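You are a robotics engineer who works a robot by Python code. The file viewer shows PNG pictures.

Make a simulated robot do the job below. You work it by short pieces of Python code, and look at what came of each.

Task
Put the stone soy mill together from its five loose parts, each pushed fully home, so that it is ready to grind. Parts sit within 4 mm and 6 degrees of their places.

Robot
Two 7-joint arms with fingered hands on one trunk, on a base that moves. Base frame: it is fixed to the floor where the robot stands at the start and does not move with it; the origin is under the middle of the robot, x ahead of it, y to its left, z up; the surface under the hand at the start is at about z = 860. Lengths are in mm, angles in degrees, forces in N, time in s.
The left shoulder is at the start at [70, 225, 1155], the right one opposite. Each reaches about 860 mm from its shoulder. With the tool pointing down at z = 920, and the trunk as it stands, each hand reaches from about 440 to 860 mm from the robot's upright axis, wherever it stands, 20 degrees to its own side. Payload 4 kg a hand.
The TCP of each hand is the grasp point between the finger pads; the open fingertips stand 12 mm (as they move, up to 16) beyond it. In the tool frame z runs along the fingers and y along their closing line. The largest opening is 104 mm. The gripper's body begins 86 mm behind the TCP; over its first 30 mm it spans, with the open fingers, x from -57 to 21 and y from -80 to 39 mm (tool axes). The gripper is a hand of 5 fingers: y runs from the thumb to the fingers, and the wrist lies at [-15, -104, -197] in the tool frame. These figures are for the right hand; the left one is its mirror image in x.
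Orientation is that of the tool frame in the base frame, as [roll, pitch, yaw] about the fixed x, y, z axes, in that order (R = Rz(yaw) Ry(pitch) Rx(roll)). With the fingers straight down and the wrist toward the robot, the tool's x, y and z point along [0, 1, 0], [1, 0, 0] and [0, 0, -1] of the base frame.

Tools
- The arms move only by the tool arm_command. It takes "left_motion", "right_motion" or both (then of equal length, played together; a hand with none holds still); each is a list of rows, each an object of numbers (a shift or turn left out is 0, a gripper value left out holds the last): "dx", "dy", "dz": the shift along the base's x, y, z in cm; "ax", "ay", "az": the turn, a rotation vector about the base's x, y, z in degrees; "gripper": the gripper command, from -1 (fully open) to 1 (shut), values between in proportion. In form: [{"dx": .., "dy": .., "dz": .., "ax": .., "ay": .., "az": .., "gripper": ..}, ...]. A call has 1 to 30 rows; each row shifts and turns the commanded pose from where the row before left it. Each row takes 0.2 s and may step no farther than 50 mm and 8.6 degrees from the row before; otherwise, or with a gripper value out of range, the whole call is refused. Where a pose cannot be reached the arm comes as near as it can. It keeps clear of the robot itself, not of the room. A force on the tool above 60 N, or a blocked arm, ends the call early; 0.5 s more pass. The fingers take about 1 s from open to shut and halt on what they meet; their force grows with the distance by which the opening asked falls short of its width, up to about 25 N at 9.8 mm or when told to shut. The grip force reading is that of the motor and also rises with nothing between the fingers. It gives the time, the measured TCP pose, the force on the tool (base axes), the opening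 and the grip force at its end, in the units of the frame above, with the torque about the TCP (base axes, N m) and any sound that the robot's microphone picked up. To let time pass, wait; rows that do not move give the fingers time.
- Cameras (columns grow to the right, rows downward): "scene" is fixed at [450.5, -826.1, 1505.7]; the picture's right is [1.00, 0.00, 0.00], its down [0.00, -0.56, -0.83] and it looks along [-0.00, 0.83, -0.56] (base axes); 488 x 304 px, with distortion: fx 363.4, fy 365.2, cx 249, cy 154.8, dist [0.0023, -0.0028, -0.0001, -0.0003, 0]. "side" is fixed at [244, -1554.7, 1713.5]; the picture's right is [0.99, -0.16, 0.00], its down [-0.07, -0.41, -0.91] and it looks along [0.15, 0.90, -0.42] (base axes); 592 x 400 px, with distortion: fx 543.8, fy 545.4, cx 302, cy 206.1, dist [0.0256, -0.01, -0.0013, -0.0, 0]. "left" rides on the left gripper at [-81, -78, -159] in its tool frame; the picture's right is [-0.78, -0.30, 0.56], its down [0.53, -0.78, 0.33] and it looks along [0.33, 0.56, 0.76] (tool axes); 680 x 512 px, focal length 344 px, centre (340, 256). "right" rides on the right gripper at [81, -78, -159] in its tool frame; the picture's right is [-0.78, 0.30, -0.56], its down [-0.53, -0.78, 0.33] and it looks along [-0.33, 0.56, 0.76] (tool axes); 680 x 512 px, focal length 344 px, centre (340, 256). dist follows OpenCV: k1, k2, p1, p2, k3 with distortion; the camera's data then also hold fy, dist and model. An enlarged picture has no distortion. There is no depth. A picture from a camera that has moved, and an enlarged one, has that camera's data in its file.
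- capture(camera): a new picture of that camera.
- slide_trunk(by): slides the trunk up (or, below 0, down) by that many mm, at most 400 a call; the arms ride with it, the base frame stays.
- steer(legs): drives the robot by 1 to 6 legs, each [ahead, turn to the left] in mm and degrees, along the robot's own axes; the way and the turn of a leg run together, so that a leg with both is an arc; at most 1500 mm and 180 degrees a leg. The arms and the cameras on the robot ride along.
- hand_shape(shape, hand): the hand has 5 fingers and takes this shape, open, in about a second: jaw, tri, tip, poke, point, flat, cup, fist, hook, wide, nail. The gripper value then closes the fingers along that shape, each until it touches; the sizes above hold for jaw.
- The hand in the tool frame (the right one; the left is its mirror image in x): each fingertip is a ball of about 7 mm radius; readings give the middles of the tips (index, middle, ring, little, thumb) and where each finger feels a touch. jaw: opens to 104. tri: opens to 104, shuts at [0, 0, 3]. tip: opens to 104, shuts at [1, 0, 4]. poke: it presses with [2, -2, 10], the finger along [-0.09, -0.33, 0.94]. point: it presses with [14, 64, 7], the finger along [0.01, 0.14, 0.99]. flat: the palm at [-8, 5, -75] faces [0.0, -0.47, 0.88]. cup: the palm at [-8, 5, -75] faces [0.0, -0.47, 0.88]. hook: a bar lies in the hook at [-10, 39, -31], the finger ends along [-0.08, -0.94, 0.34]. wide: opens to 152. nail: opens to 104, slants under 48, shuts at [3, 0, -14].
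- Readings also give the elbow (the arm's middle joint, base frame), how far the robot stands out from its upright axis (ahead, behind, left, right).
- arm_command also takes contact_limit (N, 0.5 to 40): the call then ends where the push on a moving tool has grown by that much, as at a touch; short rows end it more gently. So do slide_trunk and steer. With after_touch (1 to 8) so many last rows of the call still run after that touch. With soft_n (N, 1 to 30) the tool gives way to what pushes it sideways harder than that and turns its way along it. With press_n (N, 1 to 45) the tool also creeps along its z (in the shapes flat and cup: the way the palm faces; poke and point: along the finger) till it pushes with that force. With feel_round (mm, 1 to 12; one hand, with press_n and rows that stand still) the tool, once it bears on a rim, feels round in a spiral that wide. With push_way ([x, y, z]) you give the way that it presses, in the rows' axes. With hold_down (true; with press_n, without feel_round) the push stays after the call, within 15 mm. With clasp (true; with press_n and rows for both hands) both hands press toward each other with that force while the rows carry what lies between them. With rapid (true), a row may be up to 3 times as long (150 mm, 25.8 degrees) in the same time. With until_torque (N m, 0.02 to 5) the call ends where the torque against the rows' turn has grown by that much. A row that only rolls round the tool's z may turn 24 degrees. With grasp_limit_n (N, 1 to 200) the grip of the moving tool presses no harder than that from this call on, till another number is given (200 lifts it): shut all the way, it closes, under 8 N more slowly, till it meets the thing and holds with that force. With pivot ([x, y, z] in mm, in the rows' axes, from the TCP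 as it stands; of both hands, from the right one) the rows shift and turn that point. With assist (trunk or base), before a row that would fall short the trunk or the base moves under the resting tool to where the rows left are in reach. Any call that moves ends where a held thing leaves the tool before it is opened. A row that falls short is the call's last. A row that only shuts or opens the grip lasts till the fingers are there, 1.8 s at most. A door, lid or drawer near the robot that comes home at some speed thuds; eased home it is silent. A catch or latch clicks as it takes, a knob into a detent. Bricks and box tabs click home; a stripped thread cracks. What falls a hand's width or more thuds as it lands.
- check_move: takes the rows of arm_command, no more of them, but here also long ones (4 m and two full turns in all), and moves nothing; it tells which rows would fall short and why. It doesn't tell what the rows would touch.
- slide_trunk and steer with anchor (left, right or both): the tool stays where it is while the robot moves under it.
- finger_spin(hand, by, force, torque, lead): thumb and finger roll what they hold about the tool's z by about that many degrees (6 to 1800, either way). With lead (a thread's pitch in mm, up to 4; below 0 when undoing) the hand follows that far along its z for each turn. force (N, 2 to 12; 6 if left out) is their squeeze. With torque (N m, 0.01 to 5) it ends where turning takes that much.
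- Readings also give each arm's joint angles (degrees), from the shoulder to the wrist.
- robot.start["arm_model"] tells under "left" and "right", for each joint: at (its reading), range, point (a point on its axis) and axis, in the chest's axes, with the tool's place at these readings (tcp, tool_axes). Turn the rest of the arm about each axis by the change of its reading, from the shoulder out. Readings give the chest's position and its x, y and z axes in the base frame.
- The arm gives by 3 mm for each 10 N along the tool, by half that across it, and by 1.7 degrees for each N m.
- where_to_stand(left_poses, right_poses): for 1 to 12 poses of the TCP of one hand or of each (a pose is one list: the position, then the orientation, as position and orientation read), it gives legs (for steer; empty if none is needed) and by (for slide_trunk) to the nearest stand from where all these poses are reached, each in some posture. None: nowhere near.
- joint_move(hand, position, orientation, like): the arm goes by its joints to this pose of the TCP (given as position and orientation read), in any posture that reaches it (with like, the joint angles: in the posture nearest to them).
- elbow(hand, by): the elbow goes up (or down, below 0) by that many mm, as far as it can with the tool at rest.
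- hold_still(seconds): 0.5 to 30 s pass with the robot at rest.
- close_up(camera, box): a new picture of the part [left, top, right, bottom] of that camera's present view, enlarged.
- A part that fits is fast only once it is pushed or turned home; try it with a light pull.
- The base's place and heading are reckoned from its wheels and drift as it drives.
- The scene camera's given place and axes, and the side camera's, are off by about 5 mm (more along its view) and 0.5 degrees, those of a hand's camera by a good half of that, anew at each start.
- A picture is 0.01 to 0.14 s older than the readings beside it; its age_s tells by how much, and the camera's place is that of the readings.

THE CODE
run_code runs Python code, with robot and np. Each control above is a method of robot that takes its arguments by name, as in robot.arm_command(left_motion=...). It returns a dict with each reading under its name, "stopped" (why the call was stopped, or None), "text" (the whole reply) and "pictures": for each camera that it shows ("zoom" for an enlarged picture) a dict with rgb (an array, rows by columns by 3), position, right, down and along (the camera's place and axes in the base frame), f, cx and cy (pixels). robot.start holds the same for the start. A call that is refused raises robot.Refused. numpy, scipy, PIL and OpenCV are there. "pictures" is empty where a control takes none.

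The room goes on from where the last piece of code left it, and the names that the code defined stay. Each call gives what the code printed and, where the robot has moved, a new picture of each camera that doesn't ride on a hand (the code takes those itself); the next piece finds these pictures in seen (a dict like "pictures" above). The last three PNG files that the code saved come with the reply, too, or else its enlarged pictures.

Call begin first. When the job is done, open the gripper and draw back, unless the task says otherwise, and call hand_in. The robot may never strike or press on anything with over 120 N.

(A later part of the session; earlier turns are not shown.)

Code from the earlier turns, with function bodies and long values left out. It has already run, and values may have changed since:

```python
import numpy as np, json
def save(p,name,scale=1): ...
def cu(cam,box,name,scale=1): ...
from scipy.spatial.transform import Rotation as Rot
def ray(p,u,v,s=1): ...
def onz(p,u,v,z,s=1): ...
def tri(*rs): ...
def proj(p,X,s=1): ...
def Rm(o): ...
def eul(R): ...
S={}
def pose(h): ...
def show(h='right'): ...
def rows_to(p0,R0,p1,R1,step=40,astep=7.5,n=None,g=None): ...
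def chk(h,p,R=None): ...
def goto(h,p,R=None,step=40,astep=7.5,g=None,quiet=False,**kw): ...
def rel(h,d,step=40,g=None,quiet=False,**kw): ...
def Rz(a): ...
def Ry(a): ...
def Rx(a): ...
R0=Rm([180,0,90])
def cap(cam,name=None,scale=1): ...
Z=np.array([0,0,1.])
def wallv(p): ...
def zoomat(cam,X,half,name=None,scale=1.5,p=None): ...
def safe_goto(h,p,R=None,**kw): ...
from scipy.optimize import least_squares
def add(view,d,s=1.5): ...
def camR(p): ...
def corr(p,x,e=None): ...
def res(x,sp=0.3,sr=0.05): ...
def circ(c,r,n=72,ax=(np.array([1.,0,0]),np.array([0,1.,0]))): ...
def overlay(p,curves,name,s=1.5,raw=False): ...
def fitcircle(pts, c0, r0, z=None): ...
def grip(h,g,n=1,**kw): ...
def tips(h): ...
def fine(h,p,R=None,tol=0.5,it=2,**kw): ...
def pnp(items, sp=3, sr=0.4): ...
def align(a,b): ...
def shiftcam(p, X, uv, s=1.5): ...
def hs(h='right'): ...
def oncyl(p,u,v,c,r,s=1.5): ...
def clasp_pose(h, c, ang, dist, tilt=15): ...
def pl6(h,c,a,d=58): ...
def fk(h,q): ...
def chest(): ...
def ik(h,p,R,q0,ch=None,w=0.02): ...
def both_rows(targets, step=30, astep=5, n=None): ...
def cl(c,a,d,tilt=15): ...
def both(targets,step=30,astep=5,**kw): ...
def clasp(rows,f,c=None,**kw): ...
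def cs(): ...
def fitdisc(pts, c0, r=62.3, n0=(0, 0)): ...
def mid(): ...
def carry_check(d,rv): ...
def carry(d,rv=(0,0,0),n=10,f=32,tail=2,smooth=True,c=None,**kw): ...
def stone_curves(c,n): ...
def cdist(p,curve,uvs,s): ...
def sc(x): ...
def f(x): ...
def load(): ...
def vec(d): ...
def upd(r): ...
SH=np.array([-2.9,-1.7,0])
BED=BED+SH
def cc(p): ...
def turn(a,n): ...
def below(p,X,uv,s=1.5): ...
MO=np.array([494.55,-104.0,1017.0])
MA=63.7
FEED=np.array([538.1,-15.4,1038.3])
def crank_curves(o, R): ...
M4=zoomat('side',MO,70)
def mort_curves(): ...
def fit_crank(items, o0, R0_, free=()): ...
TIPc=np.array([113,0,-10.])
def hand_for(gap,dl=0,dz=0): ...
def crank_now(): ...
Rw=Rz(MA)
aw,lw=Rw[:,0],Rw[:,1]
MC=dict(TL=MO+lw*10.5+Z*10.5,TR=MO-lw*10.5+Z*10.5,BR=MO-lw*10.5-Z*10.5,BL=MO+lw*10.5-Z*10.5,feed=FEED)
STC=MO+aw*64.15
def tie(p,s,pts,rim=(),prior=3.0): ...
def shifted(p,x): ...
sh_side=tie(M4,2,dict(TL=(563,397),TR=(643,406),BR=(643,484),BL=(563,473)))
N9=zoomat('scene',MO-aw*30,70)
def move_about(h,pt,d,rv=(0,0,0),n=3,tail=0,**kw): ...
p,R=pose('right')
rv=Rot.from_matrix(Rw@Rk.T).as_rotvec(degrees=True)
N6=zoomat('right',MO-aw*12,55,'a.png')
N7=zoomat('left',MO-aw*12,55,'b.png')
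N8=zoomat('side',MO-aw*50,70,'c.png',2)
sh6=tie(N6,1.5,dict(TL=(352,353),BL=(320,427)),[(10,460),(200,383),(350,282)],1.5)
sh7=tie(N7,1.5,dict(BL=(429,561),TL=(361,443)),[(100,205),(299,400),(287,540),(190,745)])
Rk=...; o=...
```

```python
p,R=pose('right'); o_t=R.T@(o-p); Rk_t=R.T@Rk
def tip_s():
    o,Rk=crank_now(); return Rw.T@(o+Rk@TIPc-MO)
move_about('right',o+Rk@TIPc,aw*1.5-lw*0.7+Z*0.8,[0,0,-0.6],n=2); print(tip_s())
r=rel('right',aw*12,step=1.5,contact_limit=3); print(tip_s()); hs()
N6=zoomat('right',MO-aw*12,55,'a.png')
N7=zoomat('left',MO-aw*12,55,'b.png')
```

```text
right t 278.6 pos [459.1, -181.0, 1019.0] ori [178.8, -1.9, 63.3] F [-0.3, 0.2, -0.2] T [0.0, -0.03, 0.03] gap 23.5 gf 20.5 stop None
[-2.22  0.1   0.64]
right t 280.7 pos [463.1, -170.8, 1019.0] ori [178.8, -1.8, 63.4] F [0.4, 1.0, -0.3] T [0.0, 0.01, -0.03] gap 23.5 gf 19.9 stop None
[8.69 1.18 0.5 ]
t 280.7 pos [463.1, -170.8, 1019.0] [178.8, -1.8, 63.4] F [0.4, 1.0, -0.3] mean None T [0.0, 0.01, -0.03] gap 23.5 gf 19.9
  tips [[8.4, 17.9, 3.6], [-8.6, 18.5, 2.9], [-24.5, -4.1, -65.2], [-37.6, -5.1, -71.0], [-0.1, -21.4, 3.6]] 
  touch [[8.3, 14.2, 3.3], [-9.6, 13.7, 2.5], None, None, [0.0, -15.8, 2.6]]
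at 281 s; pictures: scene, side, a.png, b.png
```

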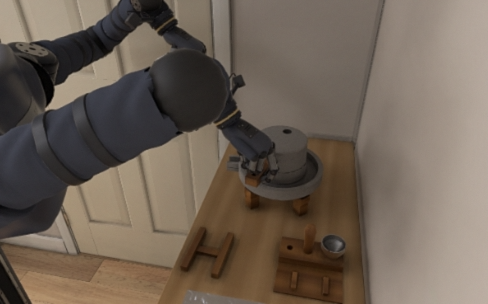

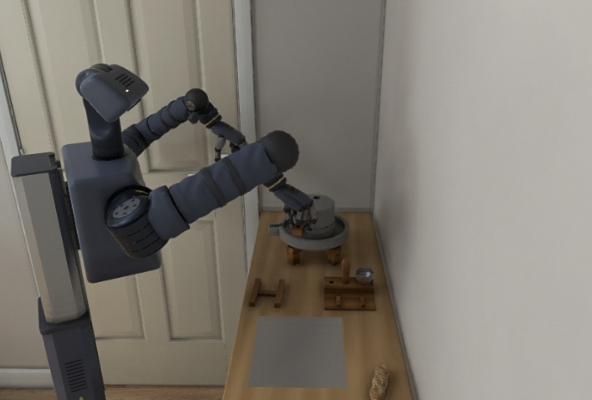

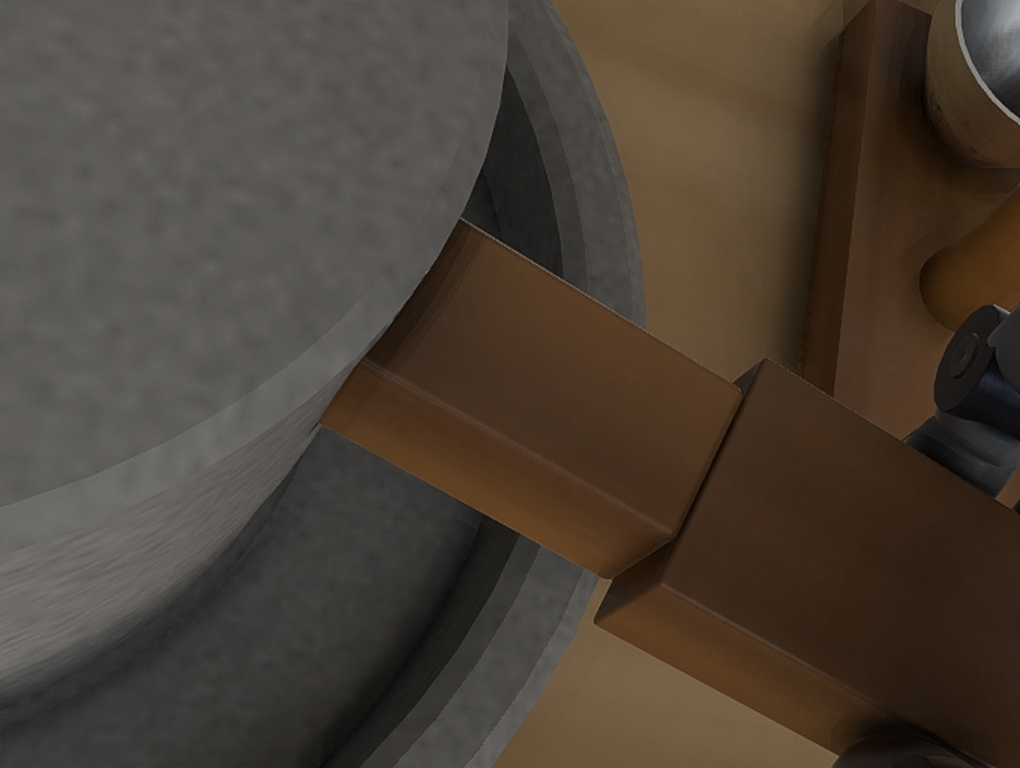

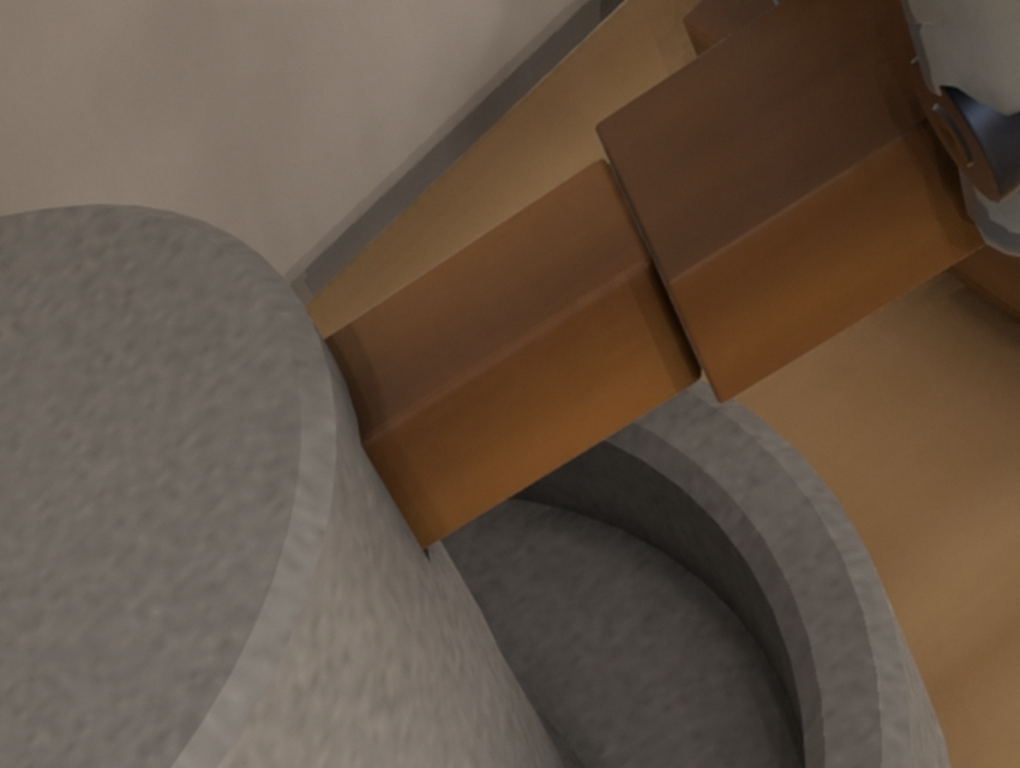

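```python
for i in range(6):
    r=rel('right',aw*7.5-lw*0.1,step=2.5,contact_limit=7,quiet=True)
    print(tip_s(),Rw.T@np.array(S['right_contact_force']),Rw.T@np.array(S['right_ft_torque']),r['stopped'])
    if r['stopped'] or np.linalg.norm(S['right_contact_force'])>7: break
hs()
N6=zoomat('right',MO-aw*12,55,'a.png')
N7=zoomat('left',MO-aw*12,55,'b.png')
```

```text
[16.45 -0.28  1.25] [-0.31  0.4  -1.2 ] [ 0.02 -0.   -0.01] None
[25.95  0.04  1.5 ] [-0.22  0.67 -1.2 ] [-0.   -0.04  0.01] None
[33.55  0.22  0.9 ] [-0.17  1.03  0.3 ] [-0.04  0.    0.02] None
[40.17 -0.07  0.9 ] [-0.98 -0.04 -1.1 ] [0.   0.02 0.01] None
[44.79 -0.34  1.1 ] [-4.51  1.23  0.3 ] [ 0.06  0.02 -0.03] None
[48.58 -2.13  0.53] [-5.33 -0.96  0.2 ] [ 0.    0.   -0.03] stopped in row 4 (right hand): the force on the tool changed by as much as was asked; the commanded pose now lies on the row's line, as far along as the tool got
t 288.0 pos [483.1, -136.2, 1019.6] [178.9, -1.4, 62.9] F [-1.5, -5.2, 0.2] mean None T [0.0, 0.0, -0.03] gap 23.5 gf 19.9
  tips [[8.4, 17.9, 3.6], [-9.3, 18.7, 3.6], [-24.5, -4.1, -65.2], [-37.6, -5.1, -71.0], [-1.8, -21.4, 3.1]] 
  touch [[7.9, 14.0, 3.7], [-9.4, 13.7, 3.7], None, None, [-2.3, -15.8, 3.2]]
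   ["stopped in row 4 (right hand): the force on the tool changed by as much as was asked; the commanded pose now lies on the row's line, as far along as the tool got"]
at 288 s; pictures: scene, side, a.png, b.png
```

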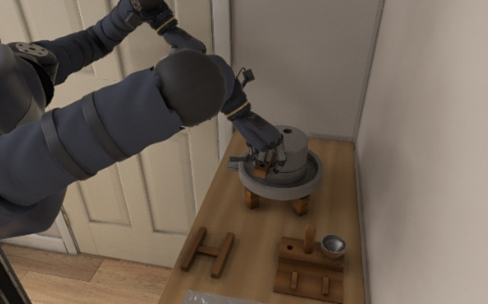

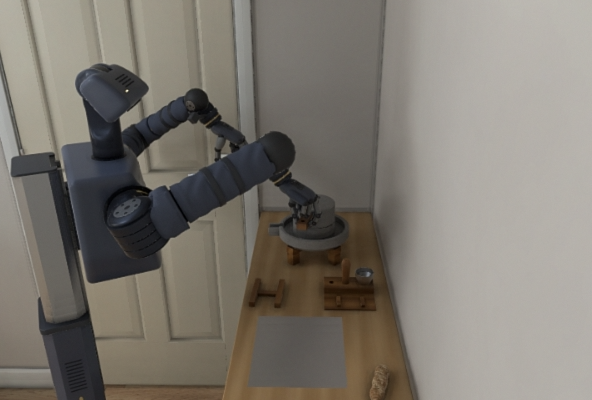

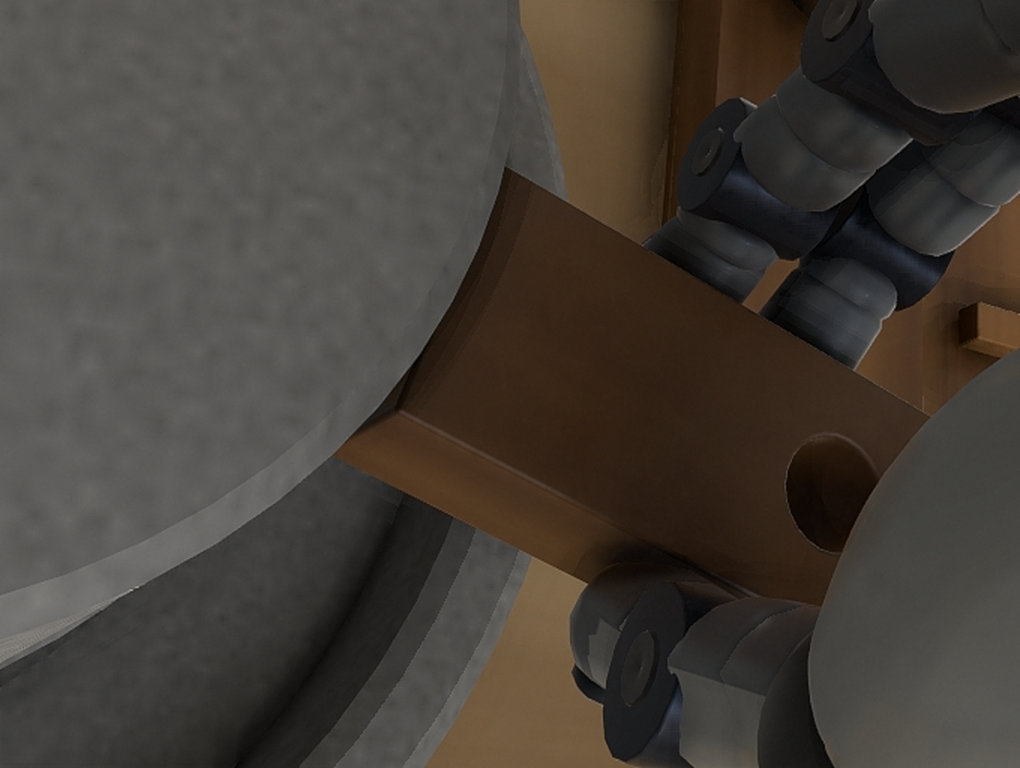

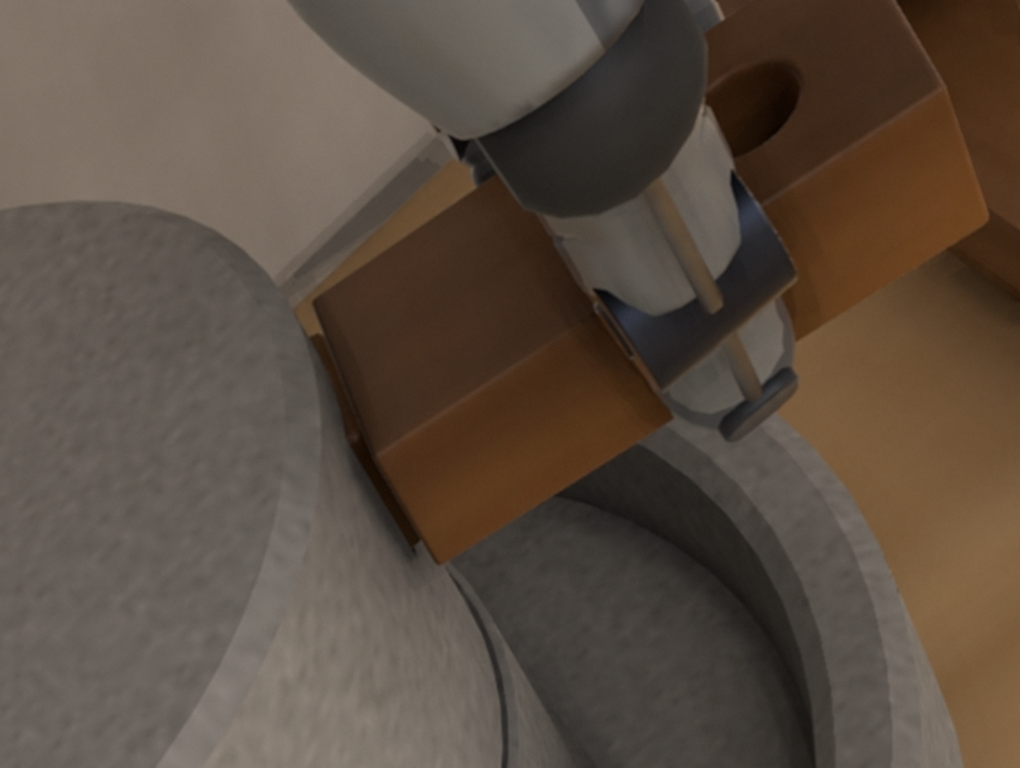

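```python
Na=zoomat('left',MO,30,'a.png')
r=upd(robot.arm_command(right_motion=[{}]*12,press_n=16,push_way=[float(v) for v in aw])); hs(); print(tip_s())
print([l for l in r['text'].split('\n')[-6:]])
Nb=zoomat('left',MO,30,'b.png')
zoomat('side',MO-aw*10,110,'c.png',2);
```

```text
t 290.6 pos [483.2, -135.9, 1019.7] [178.9, -1.2, 62.7] F [-5.5, -14.7, 0.4] mean [-4.84, -12.19, 0.15] T [-0.07, 0.03, 0.02] gap 23.0 gf 19.6
  tips [[8.4, 17.9, 3.6], [-9.2, 18.2, 2.7], [-24.5, -4.1, -65.2], [-37.6, -5.1, -71.0], [-1.8, -21.4, 3.1]] 
  touch [[8.1, 12.9, 3.6], [-8.8, 13.3, 3.0], None, None, [-2.8, -15.7, 2.7]]
[48.89 -2.38  0.34]
['trunk travel left (down, up): [-702.0, 238.0]', 'robot x, y, heading: [-52.2, -292.9, 16.1]', 'stands out: [603.0, 270.0, 607.0, 308.0]', 'chest position: [-54.3, -294.4, 1206.3]', 'chest axes: [[0.9605, 0.2782, 0.0016], [-0.2782, 0.9605, 0.0022], [-0.001, -0.0025, 1.0]]', 'stops so far: 2']
at 291 s; pictures: scene, side, a.png, b.png, c.png
```

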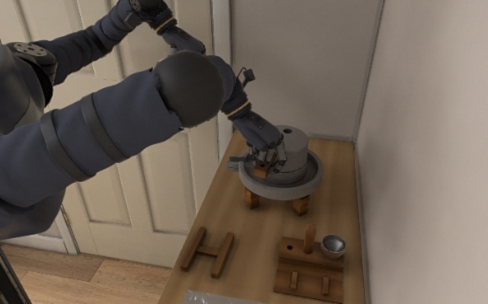

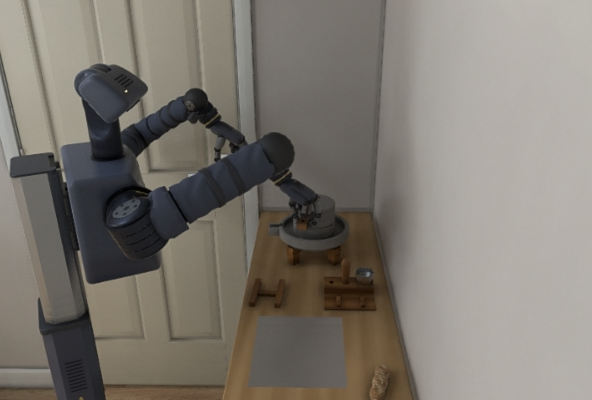

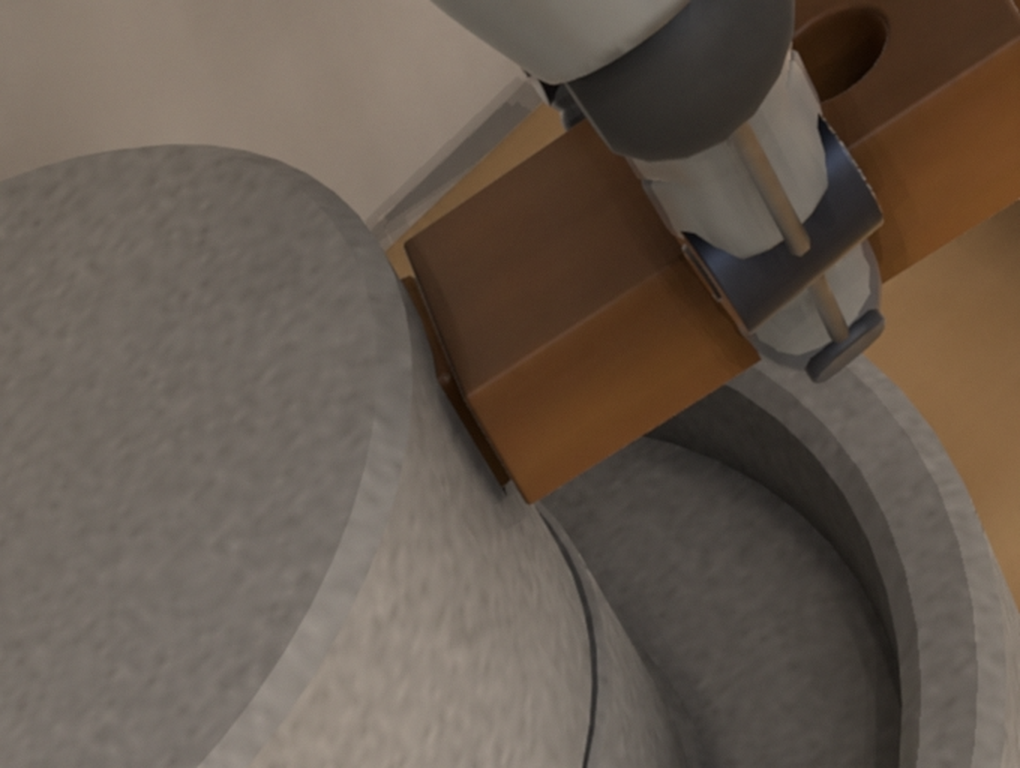

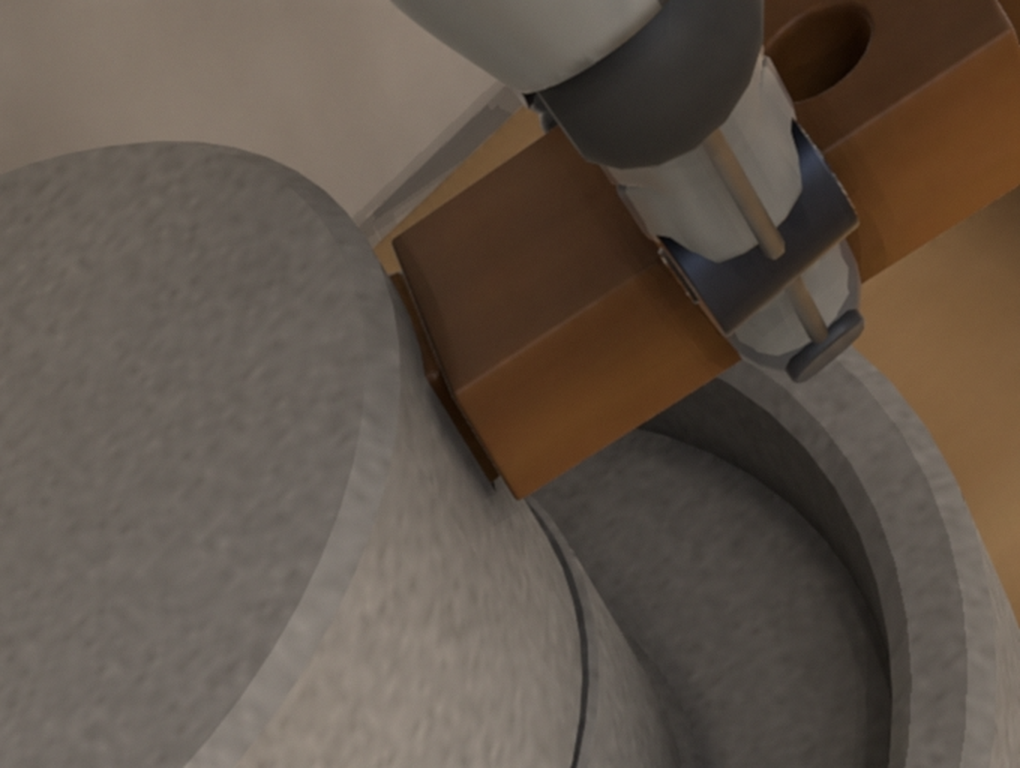

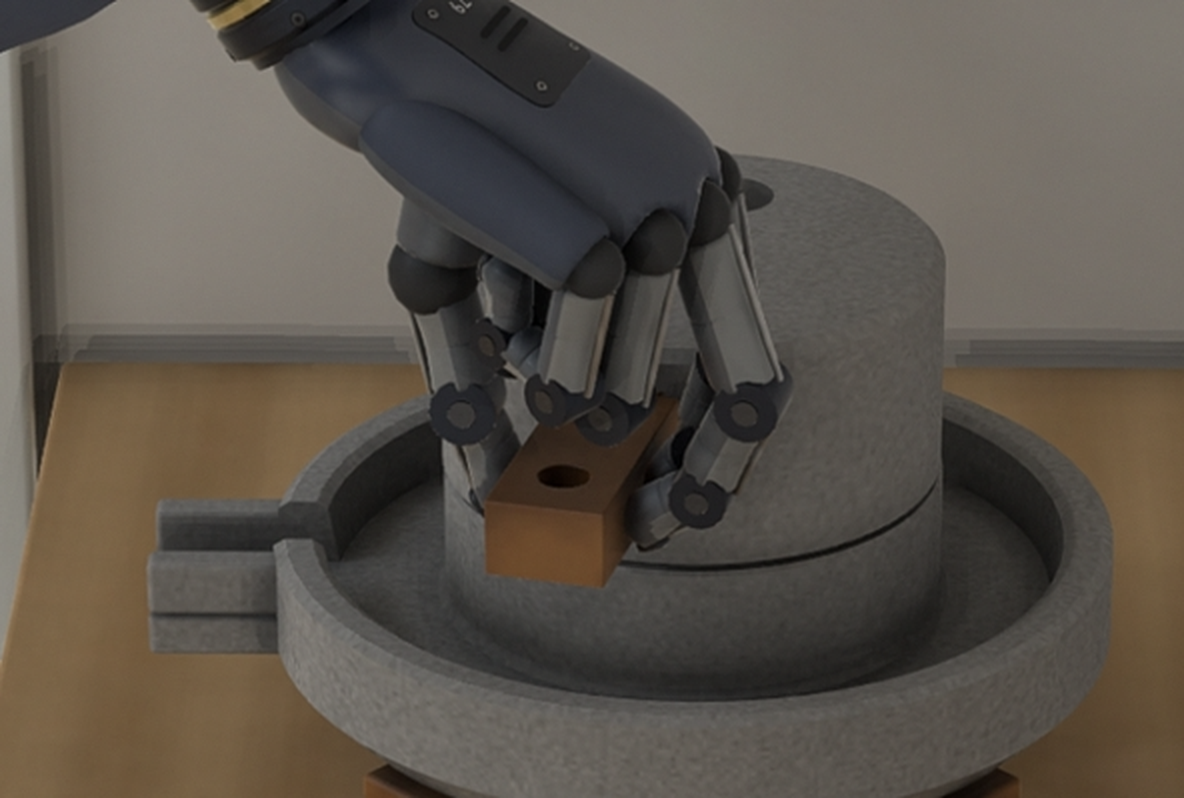

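```python
r=upd(robot.arm_command(right_motion=[{}]*8,press_n=2,push_way=[float(v) for v in aw])); hs()
grip('right',0.0,n=2); hs()
rel('right',[0,0,60],step=12)
HOLE0=MO-aw*50+Z*10
P1=zoomat('right',MO-aw*25+Z*10,80,'a.png')
P2=zoomat('left',MO-aw*25+Z*10,70,'b.png')
P3=zoomat('side',MO-aw*25,70,'c.png',2)
```

```text
t 292.4 pos [480.6, -137.0, 1020.7] [179.1, -1.7, 63.2] F [-1.2, -5.1, 0.1] mean [-2.72, -7.67, -0.44] T [-0.01, 0.0, 0.09] gap 23.0 gf 20.4
  tips [[8.4, 17.9, 3.6], [-9.2, 18.2, 2.7], [-24.5, -4.1, -65.2], [-37.6, -5.1, -71.0], [1.0, -20.8, 2.8]] 
  touch [[7.6, 14.2, 4.3], [-7.9, 13.2, 3.5], None, None, [1.5, -16.2, 2.9]]
t 294.3 pos [481.0, -136.5, 1019.3] [179.0, -1.8, 63.1] F [0.2, -0.6, -0.1] mean [-0.27, -0.82, -0.12] T [0.02, -0.03, 0.01] gap 51.4 gf 0.1
  tips [[9.0, 33.4, 4.5], [-8.9, 32.9, 3.7], [-24.9, -6.8, -56.0], [-36.7, -7.6, -62.1], [-0.2, -33.6, 3.1]] 
  touch None
right t 295.8 pos [481.5, -134.9, 1079.3] ori [179.2, -1.7, 62.9] F [-0.3, -1.3, -0.7] T [0.01, -0.01, -0.02] gap 51.4 gf 0.0 stop None
at 296 s; pictures: scene, side, a.png, b.png, c.png
```

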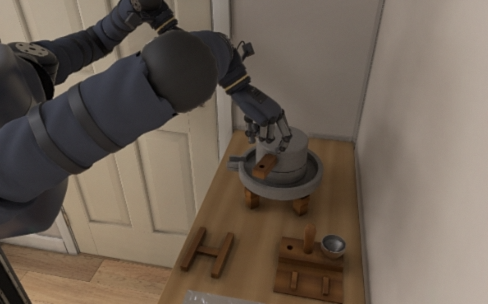

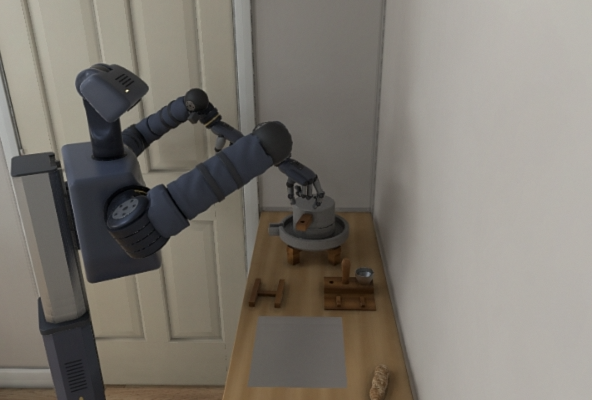

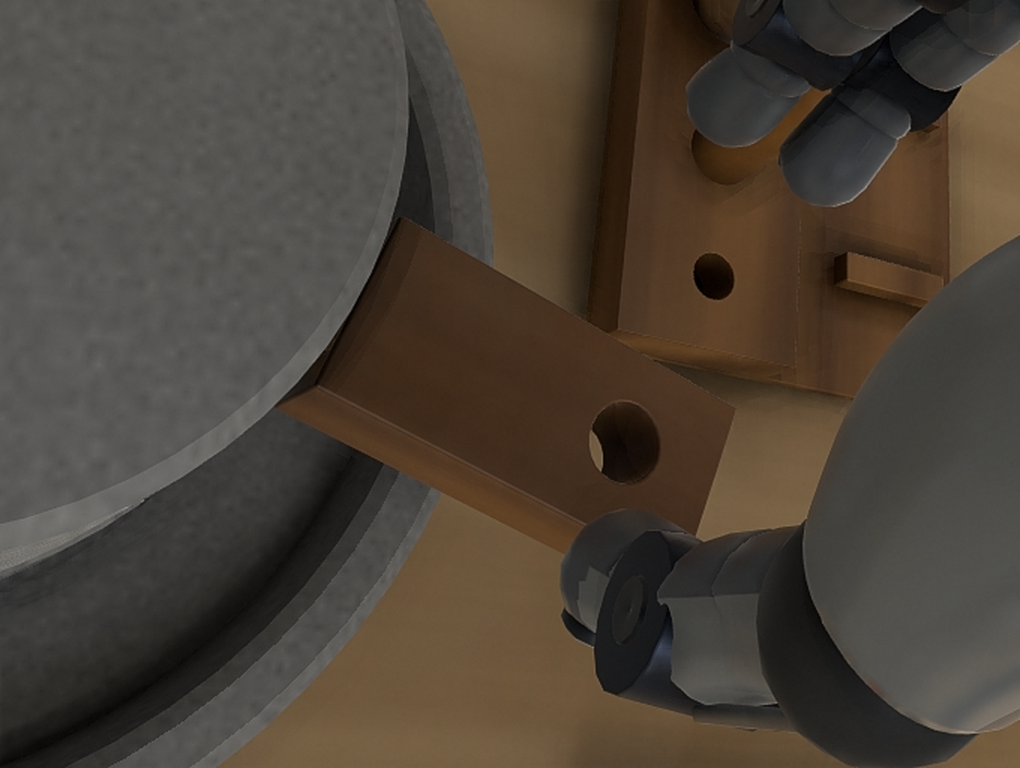

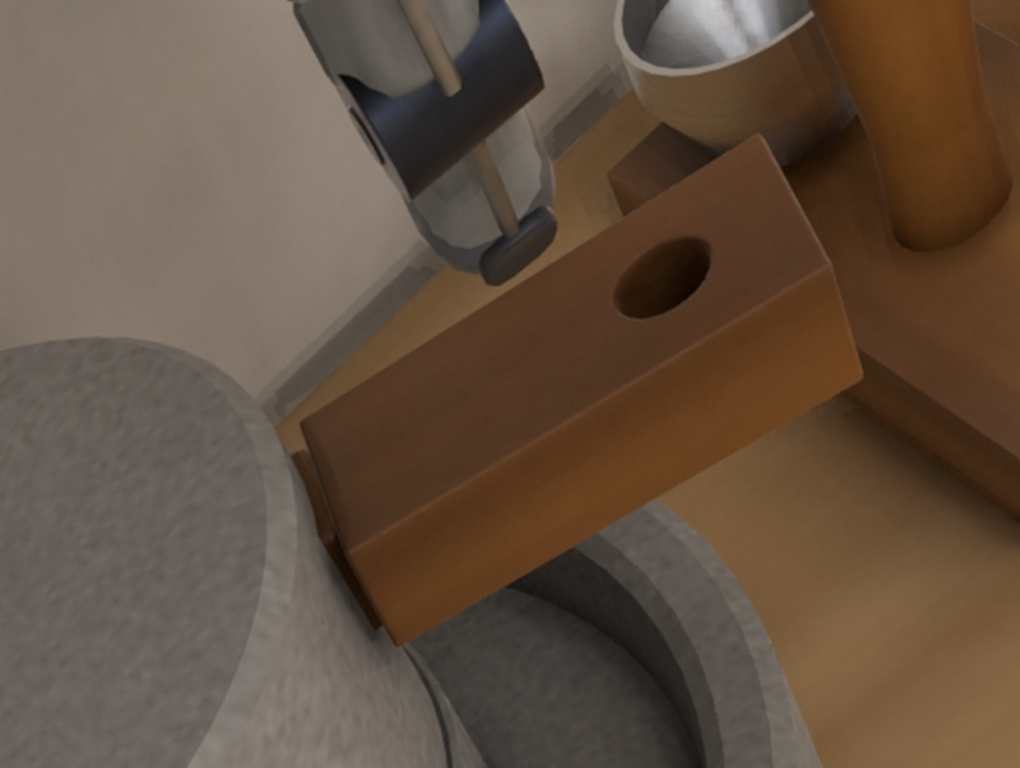

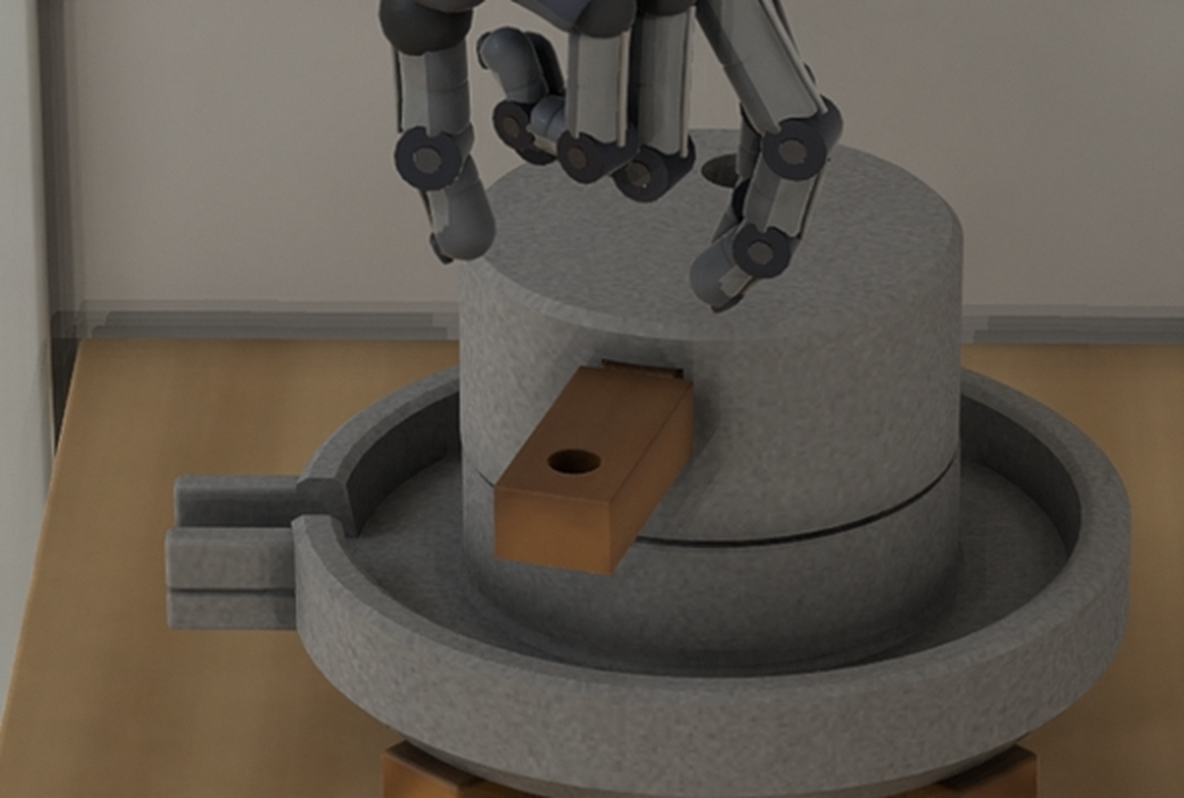

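```python
o,Rk=fit_crank([(cc(P1),1.5,dict(c4=(401,217),c3=(318,386),c3b=(277,408),c2=(735,409),hole=(625,441))),(shifted(P2,sh7),1.5,dict(c4=(301,423),c3=(349,553),c3b=(398,647),c2=(760,134),c1=(831,264),c1b=(863,377),hole=(663,278))),(shifted(P3,sh_side),2,dict(c1=(495,487),c2=(611,502),c2b=(611,574),c1b=(496,557),c3=(581,367),c4=(693,382),hole=(574,461)))],o,Rk,free=(0,1))
HOLE=o+Rk@np.array([17.7,0,0]); HAX=Rk[:,2].copy(); print('hole',HOLE,HAX,'dist to bed centre',np.hypot(*(HOLE-BED)[:2]))
HT=np.array([579.6,-265.8,954.5])+SH
Rh=Rz(10)@R0
grip('right',0.05)
safe_goto('right',[480,-220,1120],Rz(-5)@R0,step=25)
safe_goto('right',HT+[-30,-10,120],Rh,step=30)
safe_goto('right',HT+[0,0,45],Rh,step=20)
def handle_curves(t,n=Z):
    a=np.cross([0,1,0],n);a/=np.linalg.norm(a);b=np.cross(n,a)
    return [circ(t-n*d,r,ax=(a,b)) for d,r in[(0,7),(10.5,13),(72.5,10.8),(92,6)]]
T1=zoomat('right',HT-[0,0,25],70); overlay(T1,handle_curves(HT),'a.png')
T2=zoomat('scene',HT-[0,0,15],70); overlay(T2,handle_curves(HT),'b.png',2)
T3=zoomat('left',HT-[0,0,15],70); overlay(shifted(T3,sh7),handle_curves(HT),'c.png',raw=True)
```

```text
res [ 2.3 -0.6 -0.5  1.  -1.9  1.7  0.7 -2.4 -0.2  0.4  0.  -3.3 -0.7  0.7  2.4  2.7 -1.4 -2.8 -1.5  0.2  1.6  4.  -0.5 -1.1 -1.4 -2.3  1.   0.9  0.8
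  2.2 -2.   0.8 -0.8 -1.4  1.9  0.5  1.5  0.4  2.1  0.2 -1.6  0.2 -2.5 -1.2] shifts [ 1.56  0.18 -1.21  0.13 -1.89 -0.94]
o [ 464.93 -165.29 1024.25] rpy [ 0.54 -1.46 63.  ] sd [0.24 0.95 0.51 0.29 0.39 0.19]
hole [ 472.96 -149.52 1024.7 ] [-0.   -0.03  1.  ] dist to bed centre 113.40370935477193
right t 297.5 pos [481.2, -221.9, 1120.2] ori [-179.8, -0.4, 85.0] F [-0.6, 0.2, 0.5] T [-0.01, 0.03, 0.03] gap 50.2 gf 0.0 stop None
  elbow [357.1, -533.8, 1374.2] joints [123.8, 25.1, -109.7, 107.6, 81.3, -83.2, 101.6]
right t 298.9 pos [546.1, -279.4, 1072.9] ori [-179.9, 0.1, 100.1] F [-1.0, -0.5, 0.1] T [-0.01, 0.03, 0.01] gap 50.2 gf 0.0 stop None
  elbow [358.7, -605.6, 1327.5] joints [118.3, 38.7, -114.7, 106.8, 72.5, -67.5, 78.7]
right t 300.5 pos [574.8, -265.6, 1000.8] ori [-179.9, 0.1, 100.1] F [0.0, -0.2, 1.2] T [-0.02, 0.0, 0.03] gap 50.2 gf 0.1 stop None
  elbow [383.3, -577.5, 1293.5] joints [109.0, 34.6, -117.4, 100.0, 64.5, -61.2, 81.6]
at 300 s; pictures: scene, side, a.png, b.png, c.png
```

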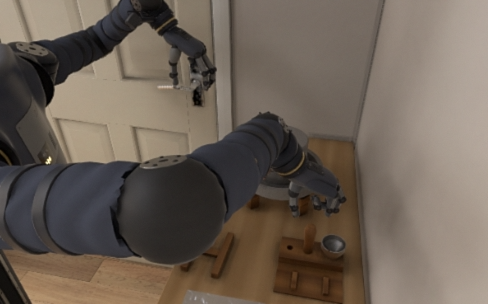

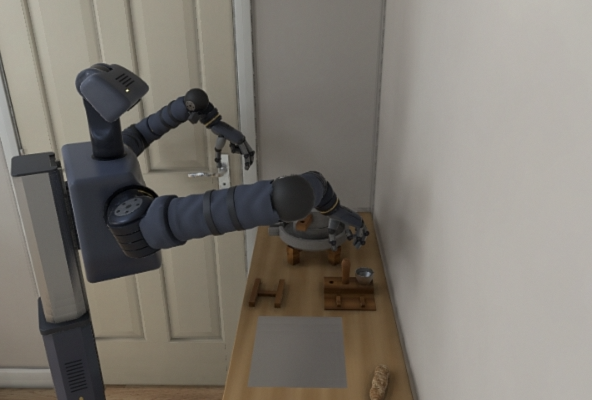

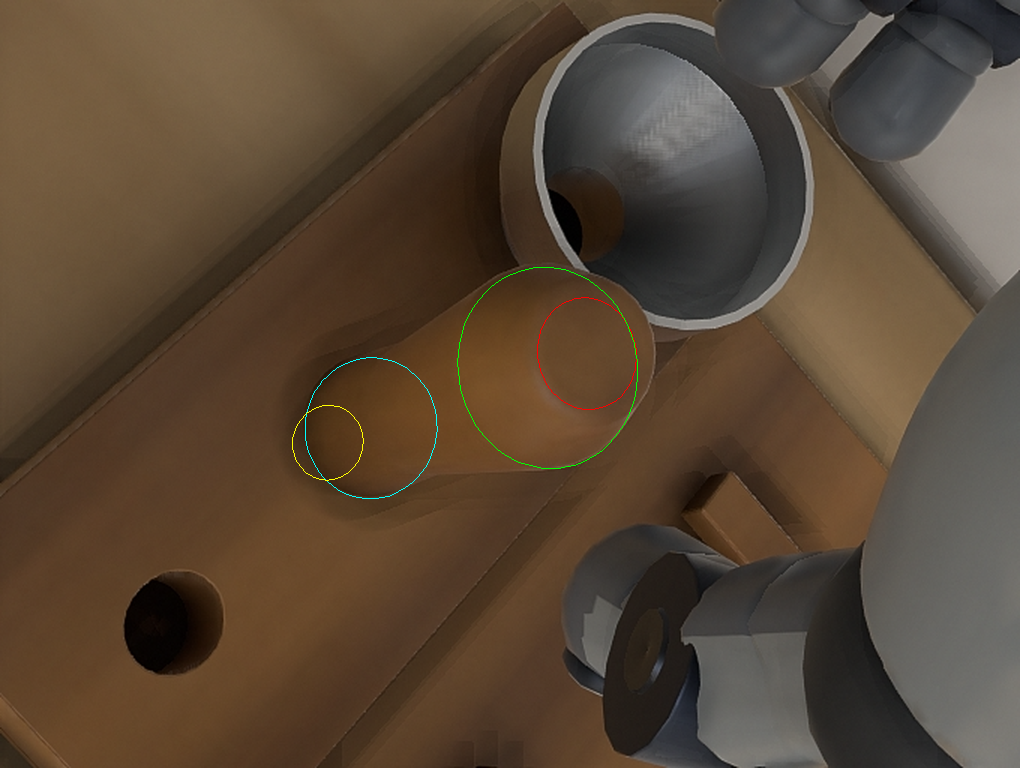

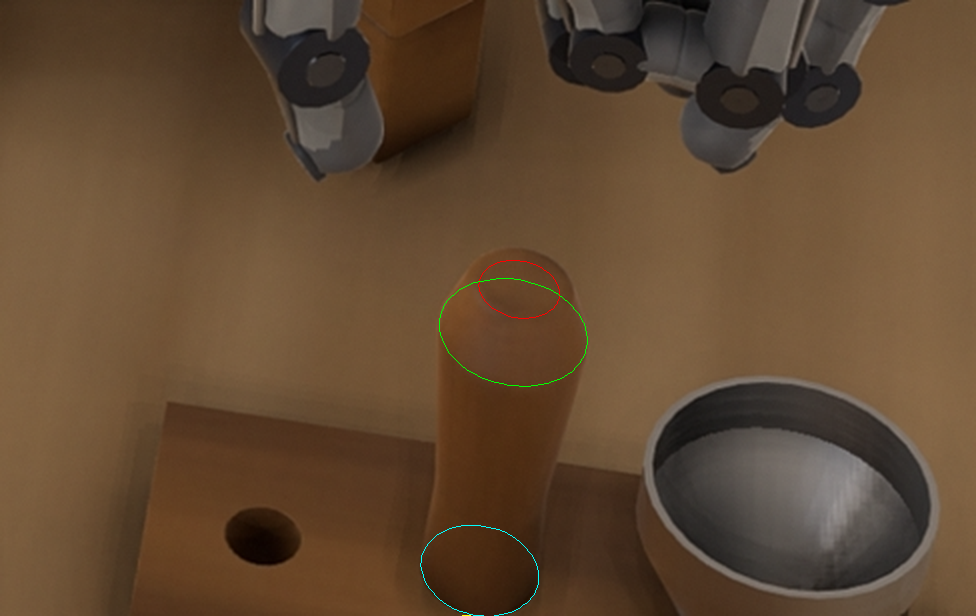

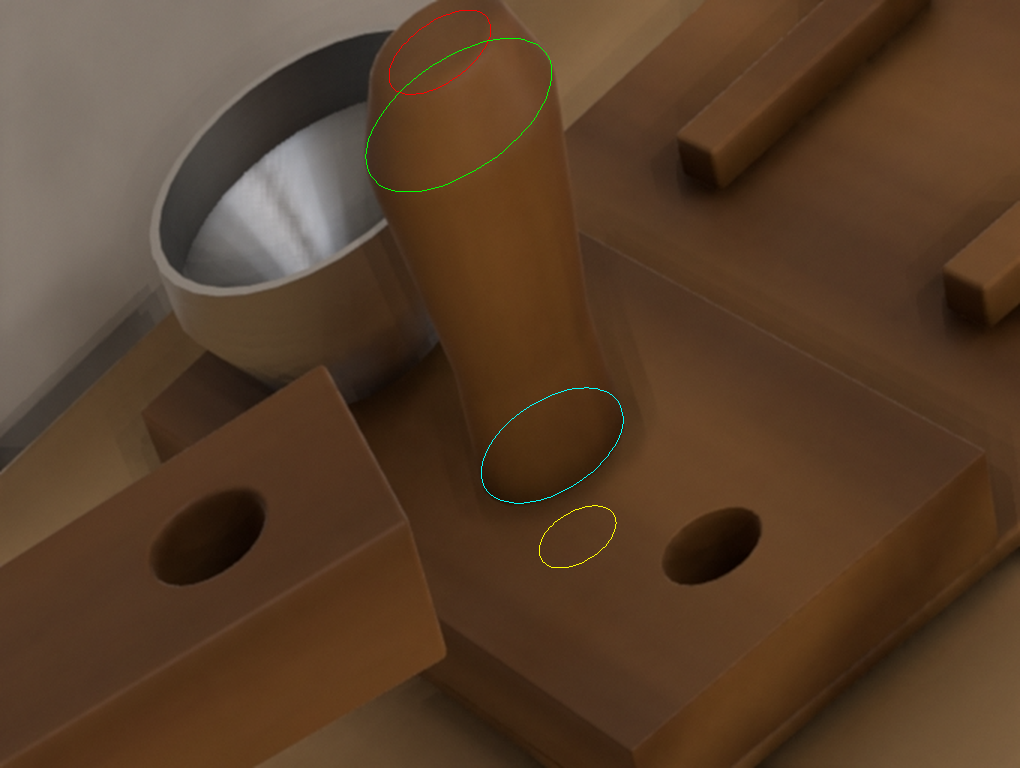

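```python
GH=np.array([HT[0]-0.3,HT[1]+0.3,936.])
r=goto('right',GH+[0,0,25],Rh,step=10,contact_limit=3)
if not r['stopped']: r=goto('right',GH,Rh,step=6,contact_limit=3)
if not r['stopped']:
    r=grip('right',1,grasp_limit_n=15); r=upd(robot.hold_still(seconds=0.6)); hs()
    r=rel('right',[0,0,30],step=5,contact_limit=6); hs()
    if not r['stopped']:
        rel('right',[0,0,40],step=10)
        p,R=pose('right'); ht=p+np.array([0,0,20])
        T1=zoomat('right',ht-[0,0,45],70); overlay(T1,handle_curves(ht),'a.png')
        T2=zoomat('scene',ht-[0,0,45],90); overlay(T2,handle_curves(ht),'b.png',2)
        T3=zoomat('side',ht-[0,0,45],70); overlay(shifted(T3,sh_side),handle_curves(ht),'c.png',2,raw=True)
```

```text
right t 302.7 pos [578.4, -265.4, 961.0] ori [179.9, 0.0, 100.1] F [0.6, -0.5, 0.4] T [0.0, 0.02, -0.02] gap 50.2 gf 0.2 stop None
right t 304.1 pos [575.9, -267.6, 935.4] ori [179.9, 0.0, 100.1] F [-0.1, -0.2, -0.4] T [0.01, 0.0, 0.02] gap 50.2 gf 0.0 stop None
t 306.4 pos [575.8, -267.4, 935.7] [179.9, 0.0, 100.1] F [1.3, 0.2, -0.2] mean [0.36, 0.14, 0.21] T [0.01, -0.02, 0.02] gap 15.1 gf 11.5
  tips [[9.0, 12.1, 5.3], [-8.4, 13.5, 3.4], [-24.8, -8.2, -61.4], [-35.4, -8.5, -67.0], [-0.5, -18.9, 3.2]] 
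  touch [[7.0, 9.6, 4.9], [-6.8, 8.9, 3.6], None, None, [0.5, -13.7, 2.1]]
right t 308.0 pos [576.4, -268.1, 966.9] ori [179.9, 0.0, 100.1] F [-0.6, 0.0, -1.0] T [0.02, -0.03, 0.02] gap 15.2 gf 12.8 stop None
t 308.0 pos [576.4, -268.1, 966.9] [179.9, 0.0, 100.1] F [-0.6, 0.0, -1.0] mean None T [0.02, -0.03, 0.02] gap 15.2 gf 12.8
  tips [[9.0, 12.1, 5.3], [-8.4, 13.5, 3.4], [-25.0, -5.3, -66.0], [-37.3, -5.6, -71.3], [-0.5, -18.9, 3.2]] 
  touch [[7.1, 9.3, 4.5], [-6.0, 9.0, 3.6], None, None, [0.6, -14.0, 2.3]]
right t 309.2 pos [575.9, -267.8, 1007.2] ori [179.9, 0.0, 100.0] F [0.2, 0.6, 0.5] T [0.03, -0.04, -0.01] gap 15.2 gf 13.3 stop None
at 309 s; pictures: scene, side, a.png, b.png, c.png
```

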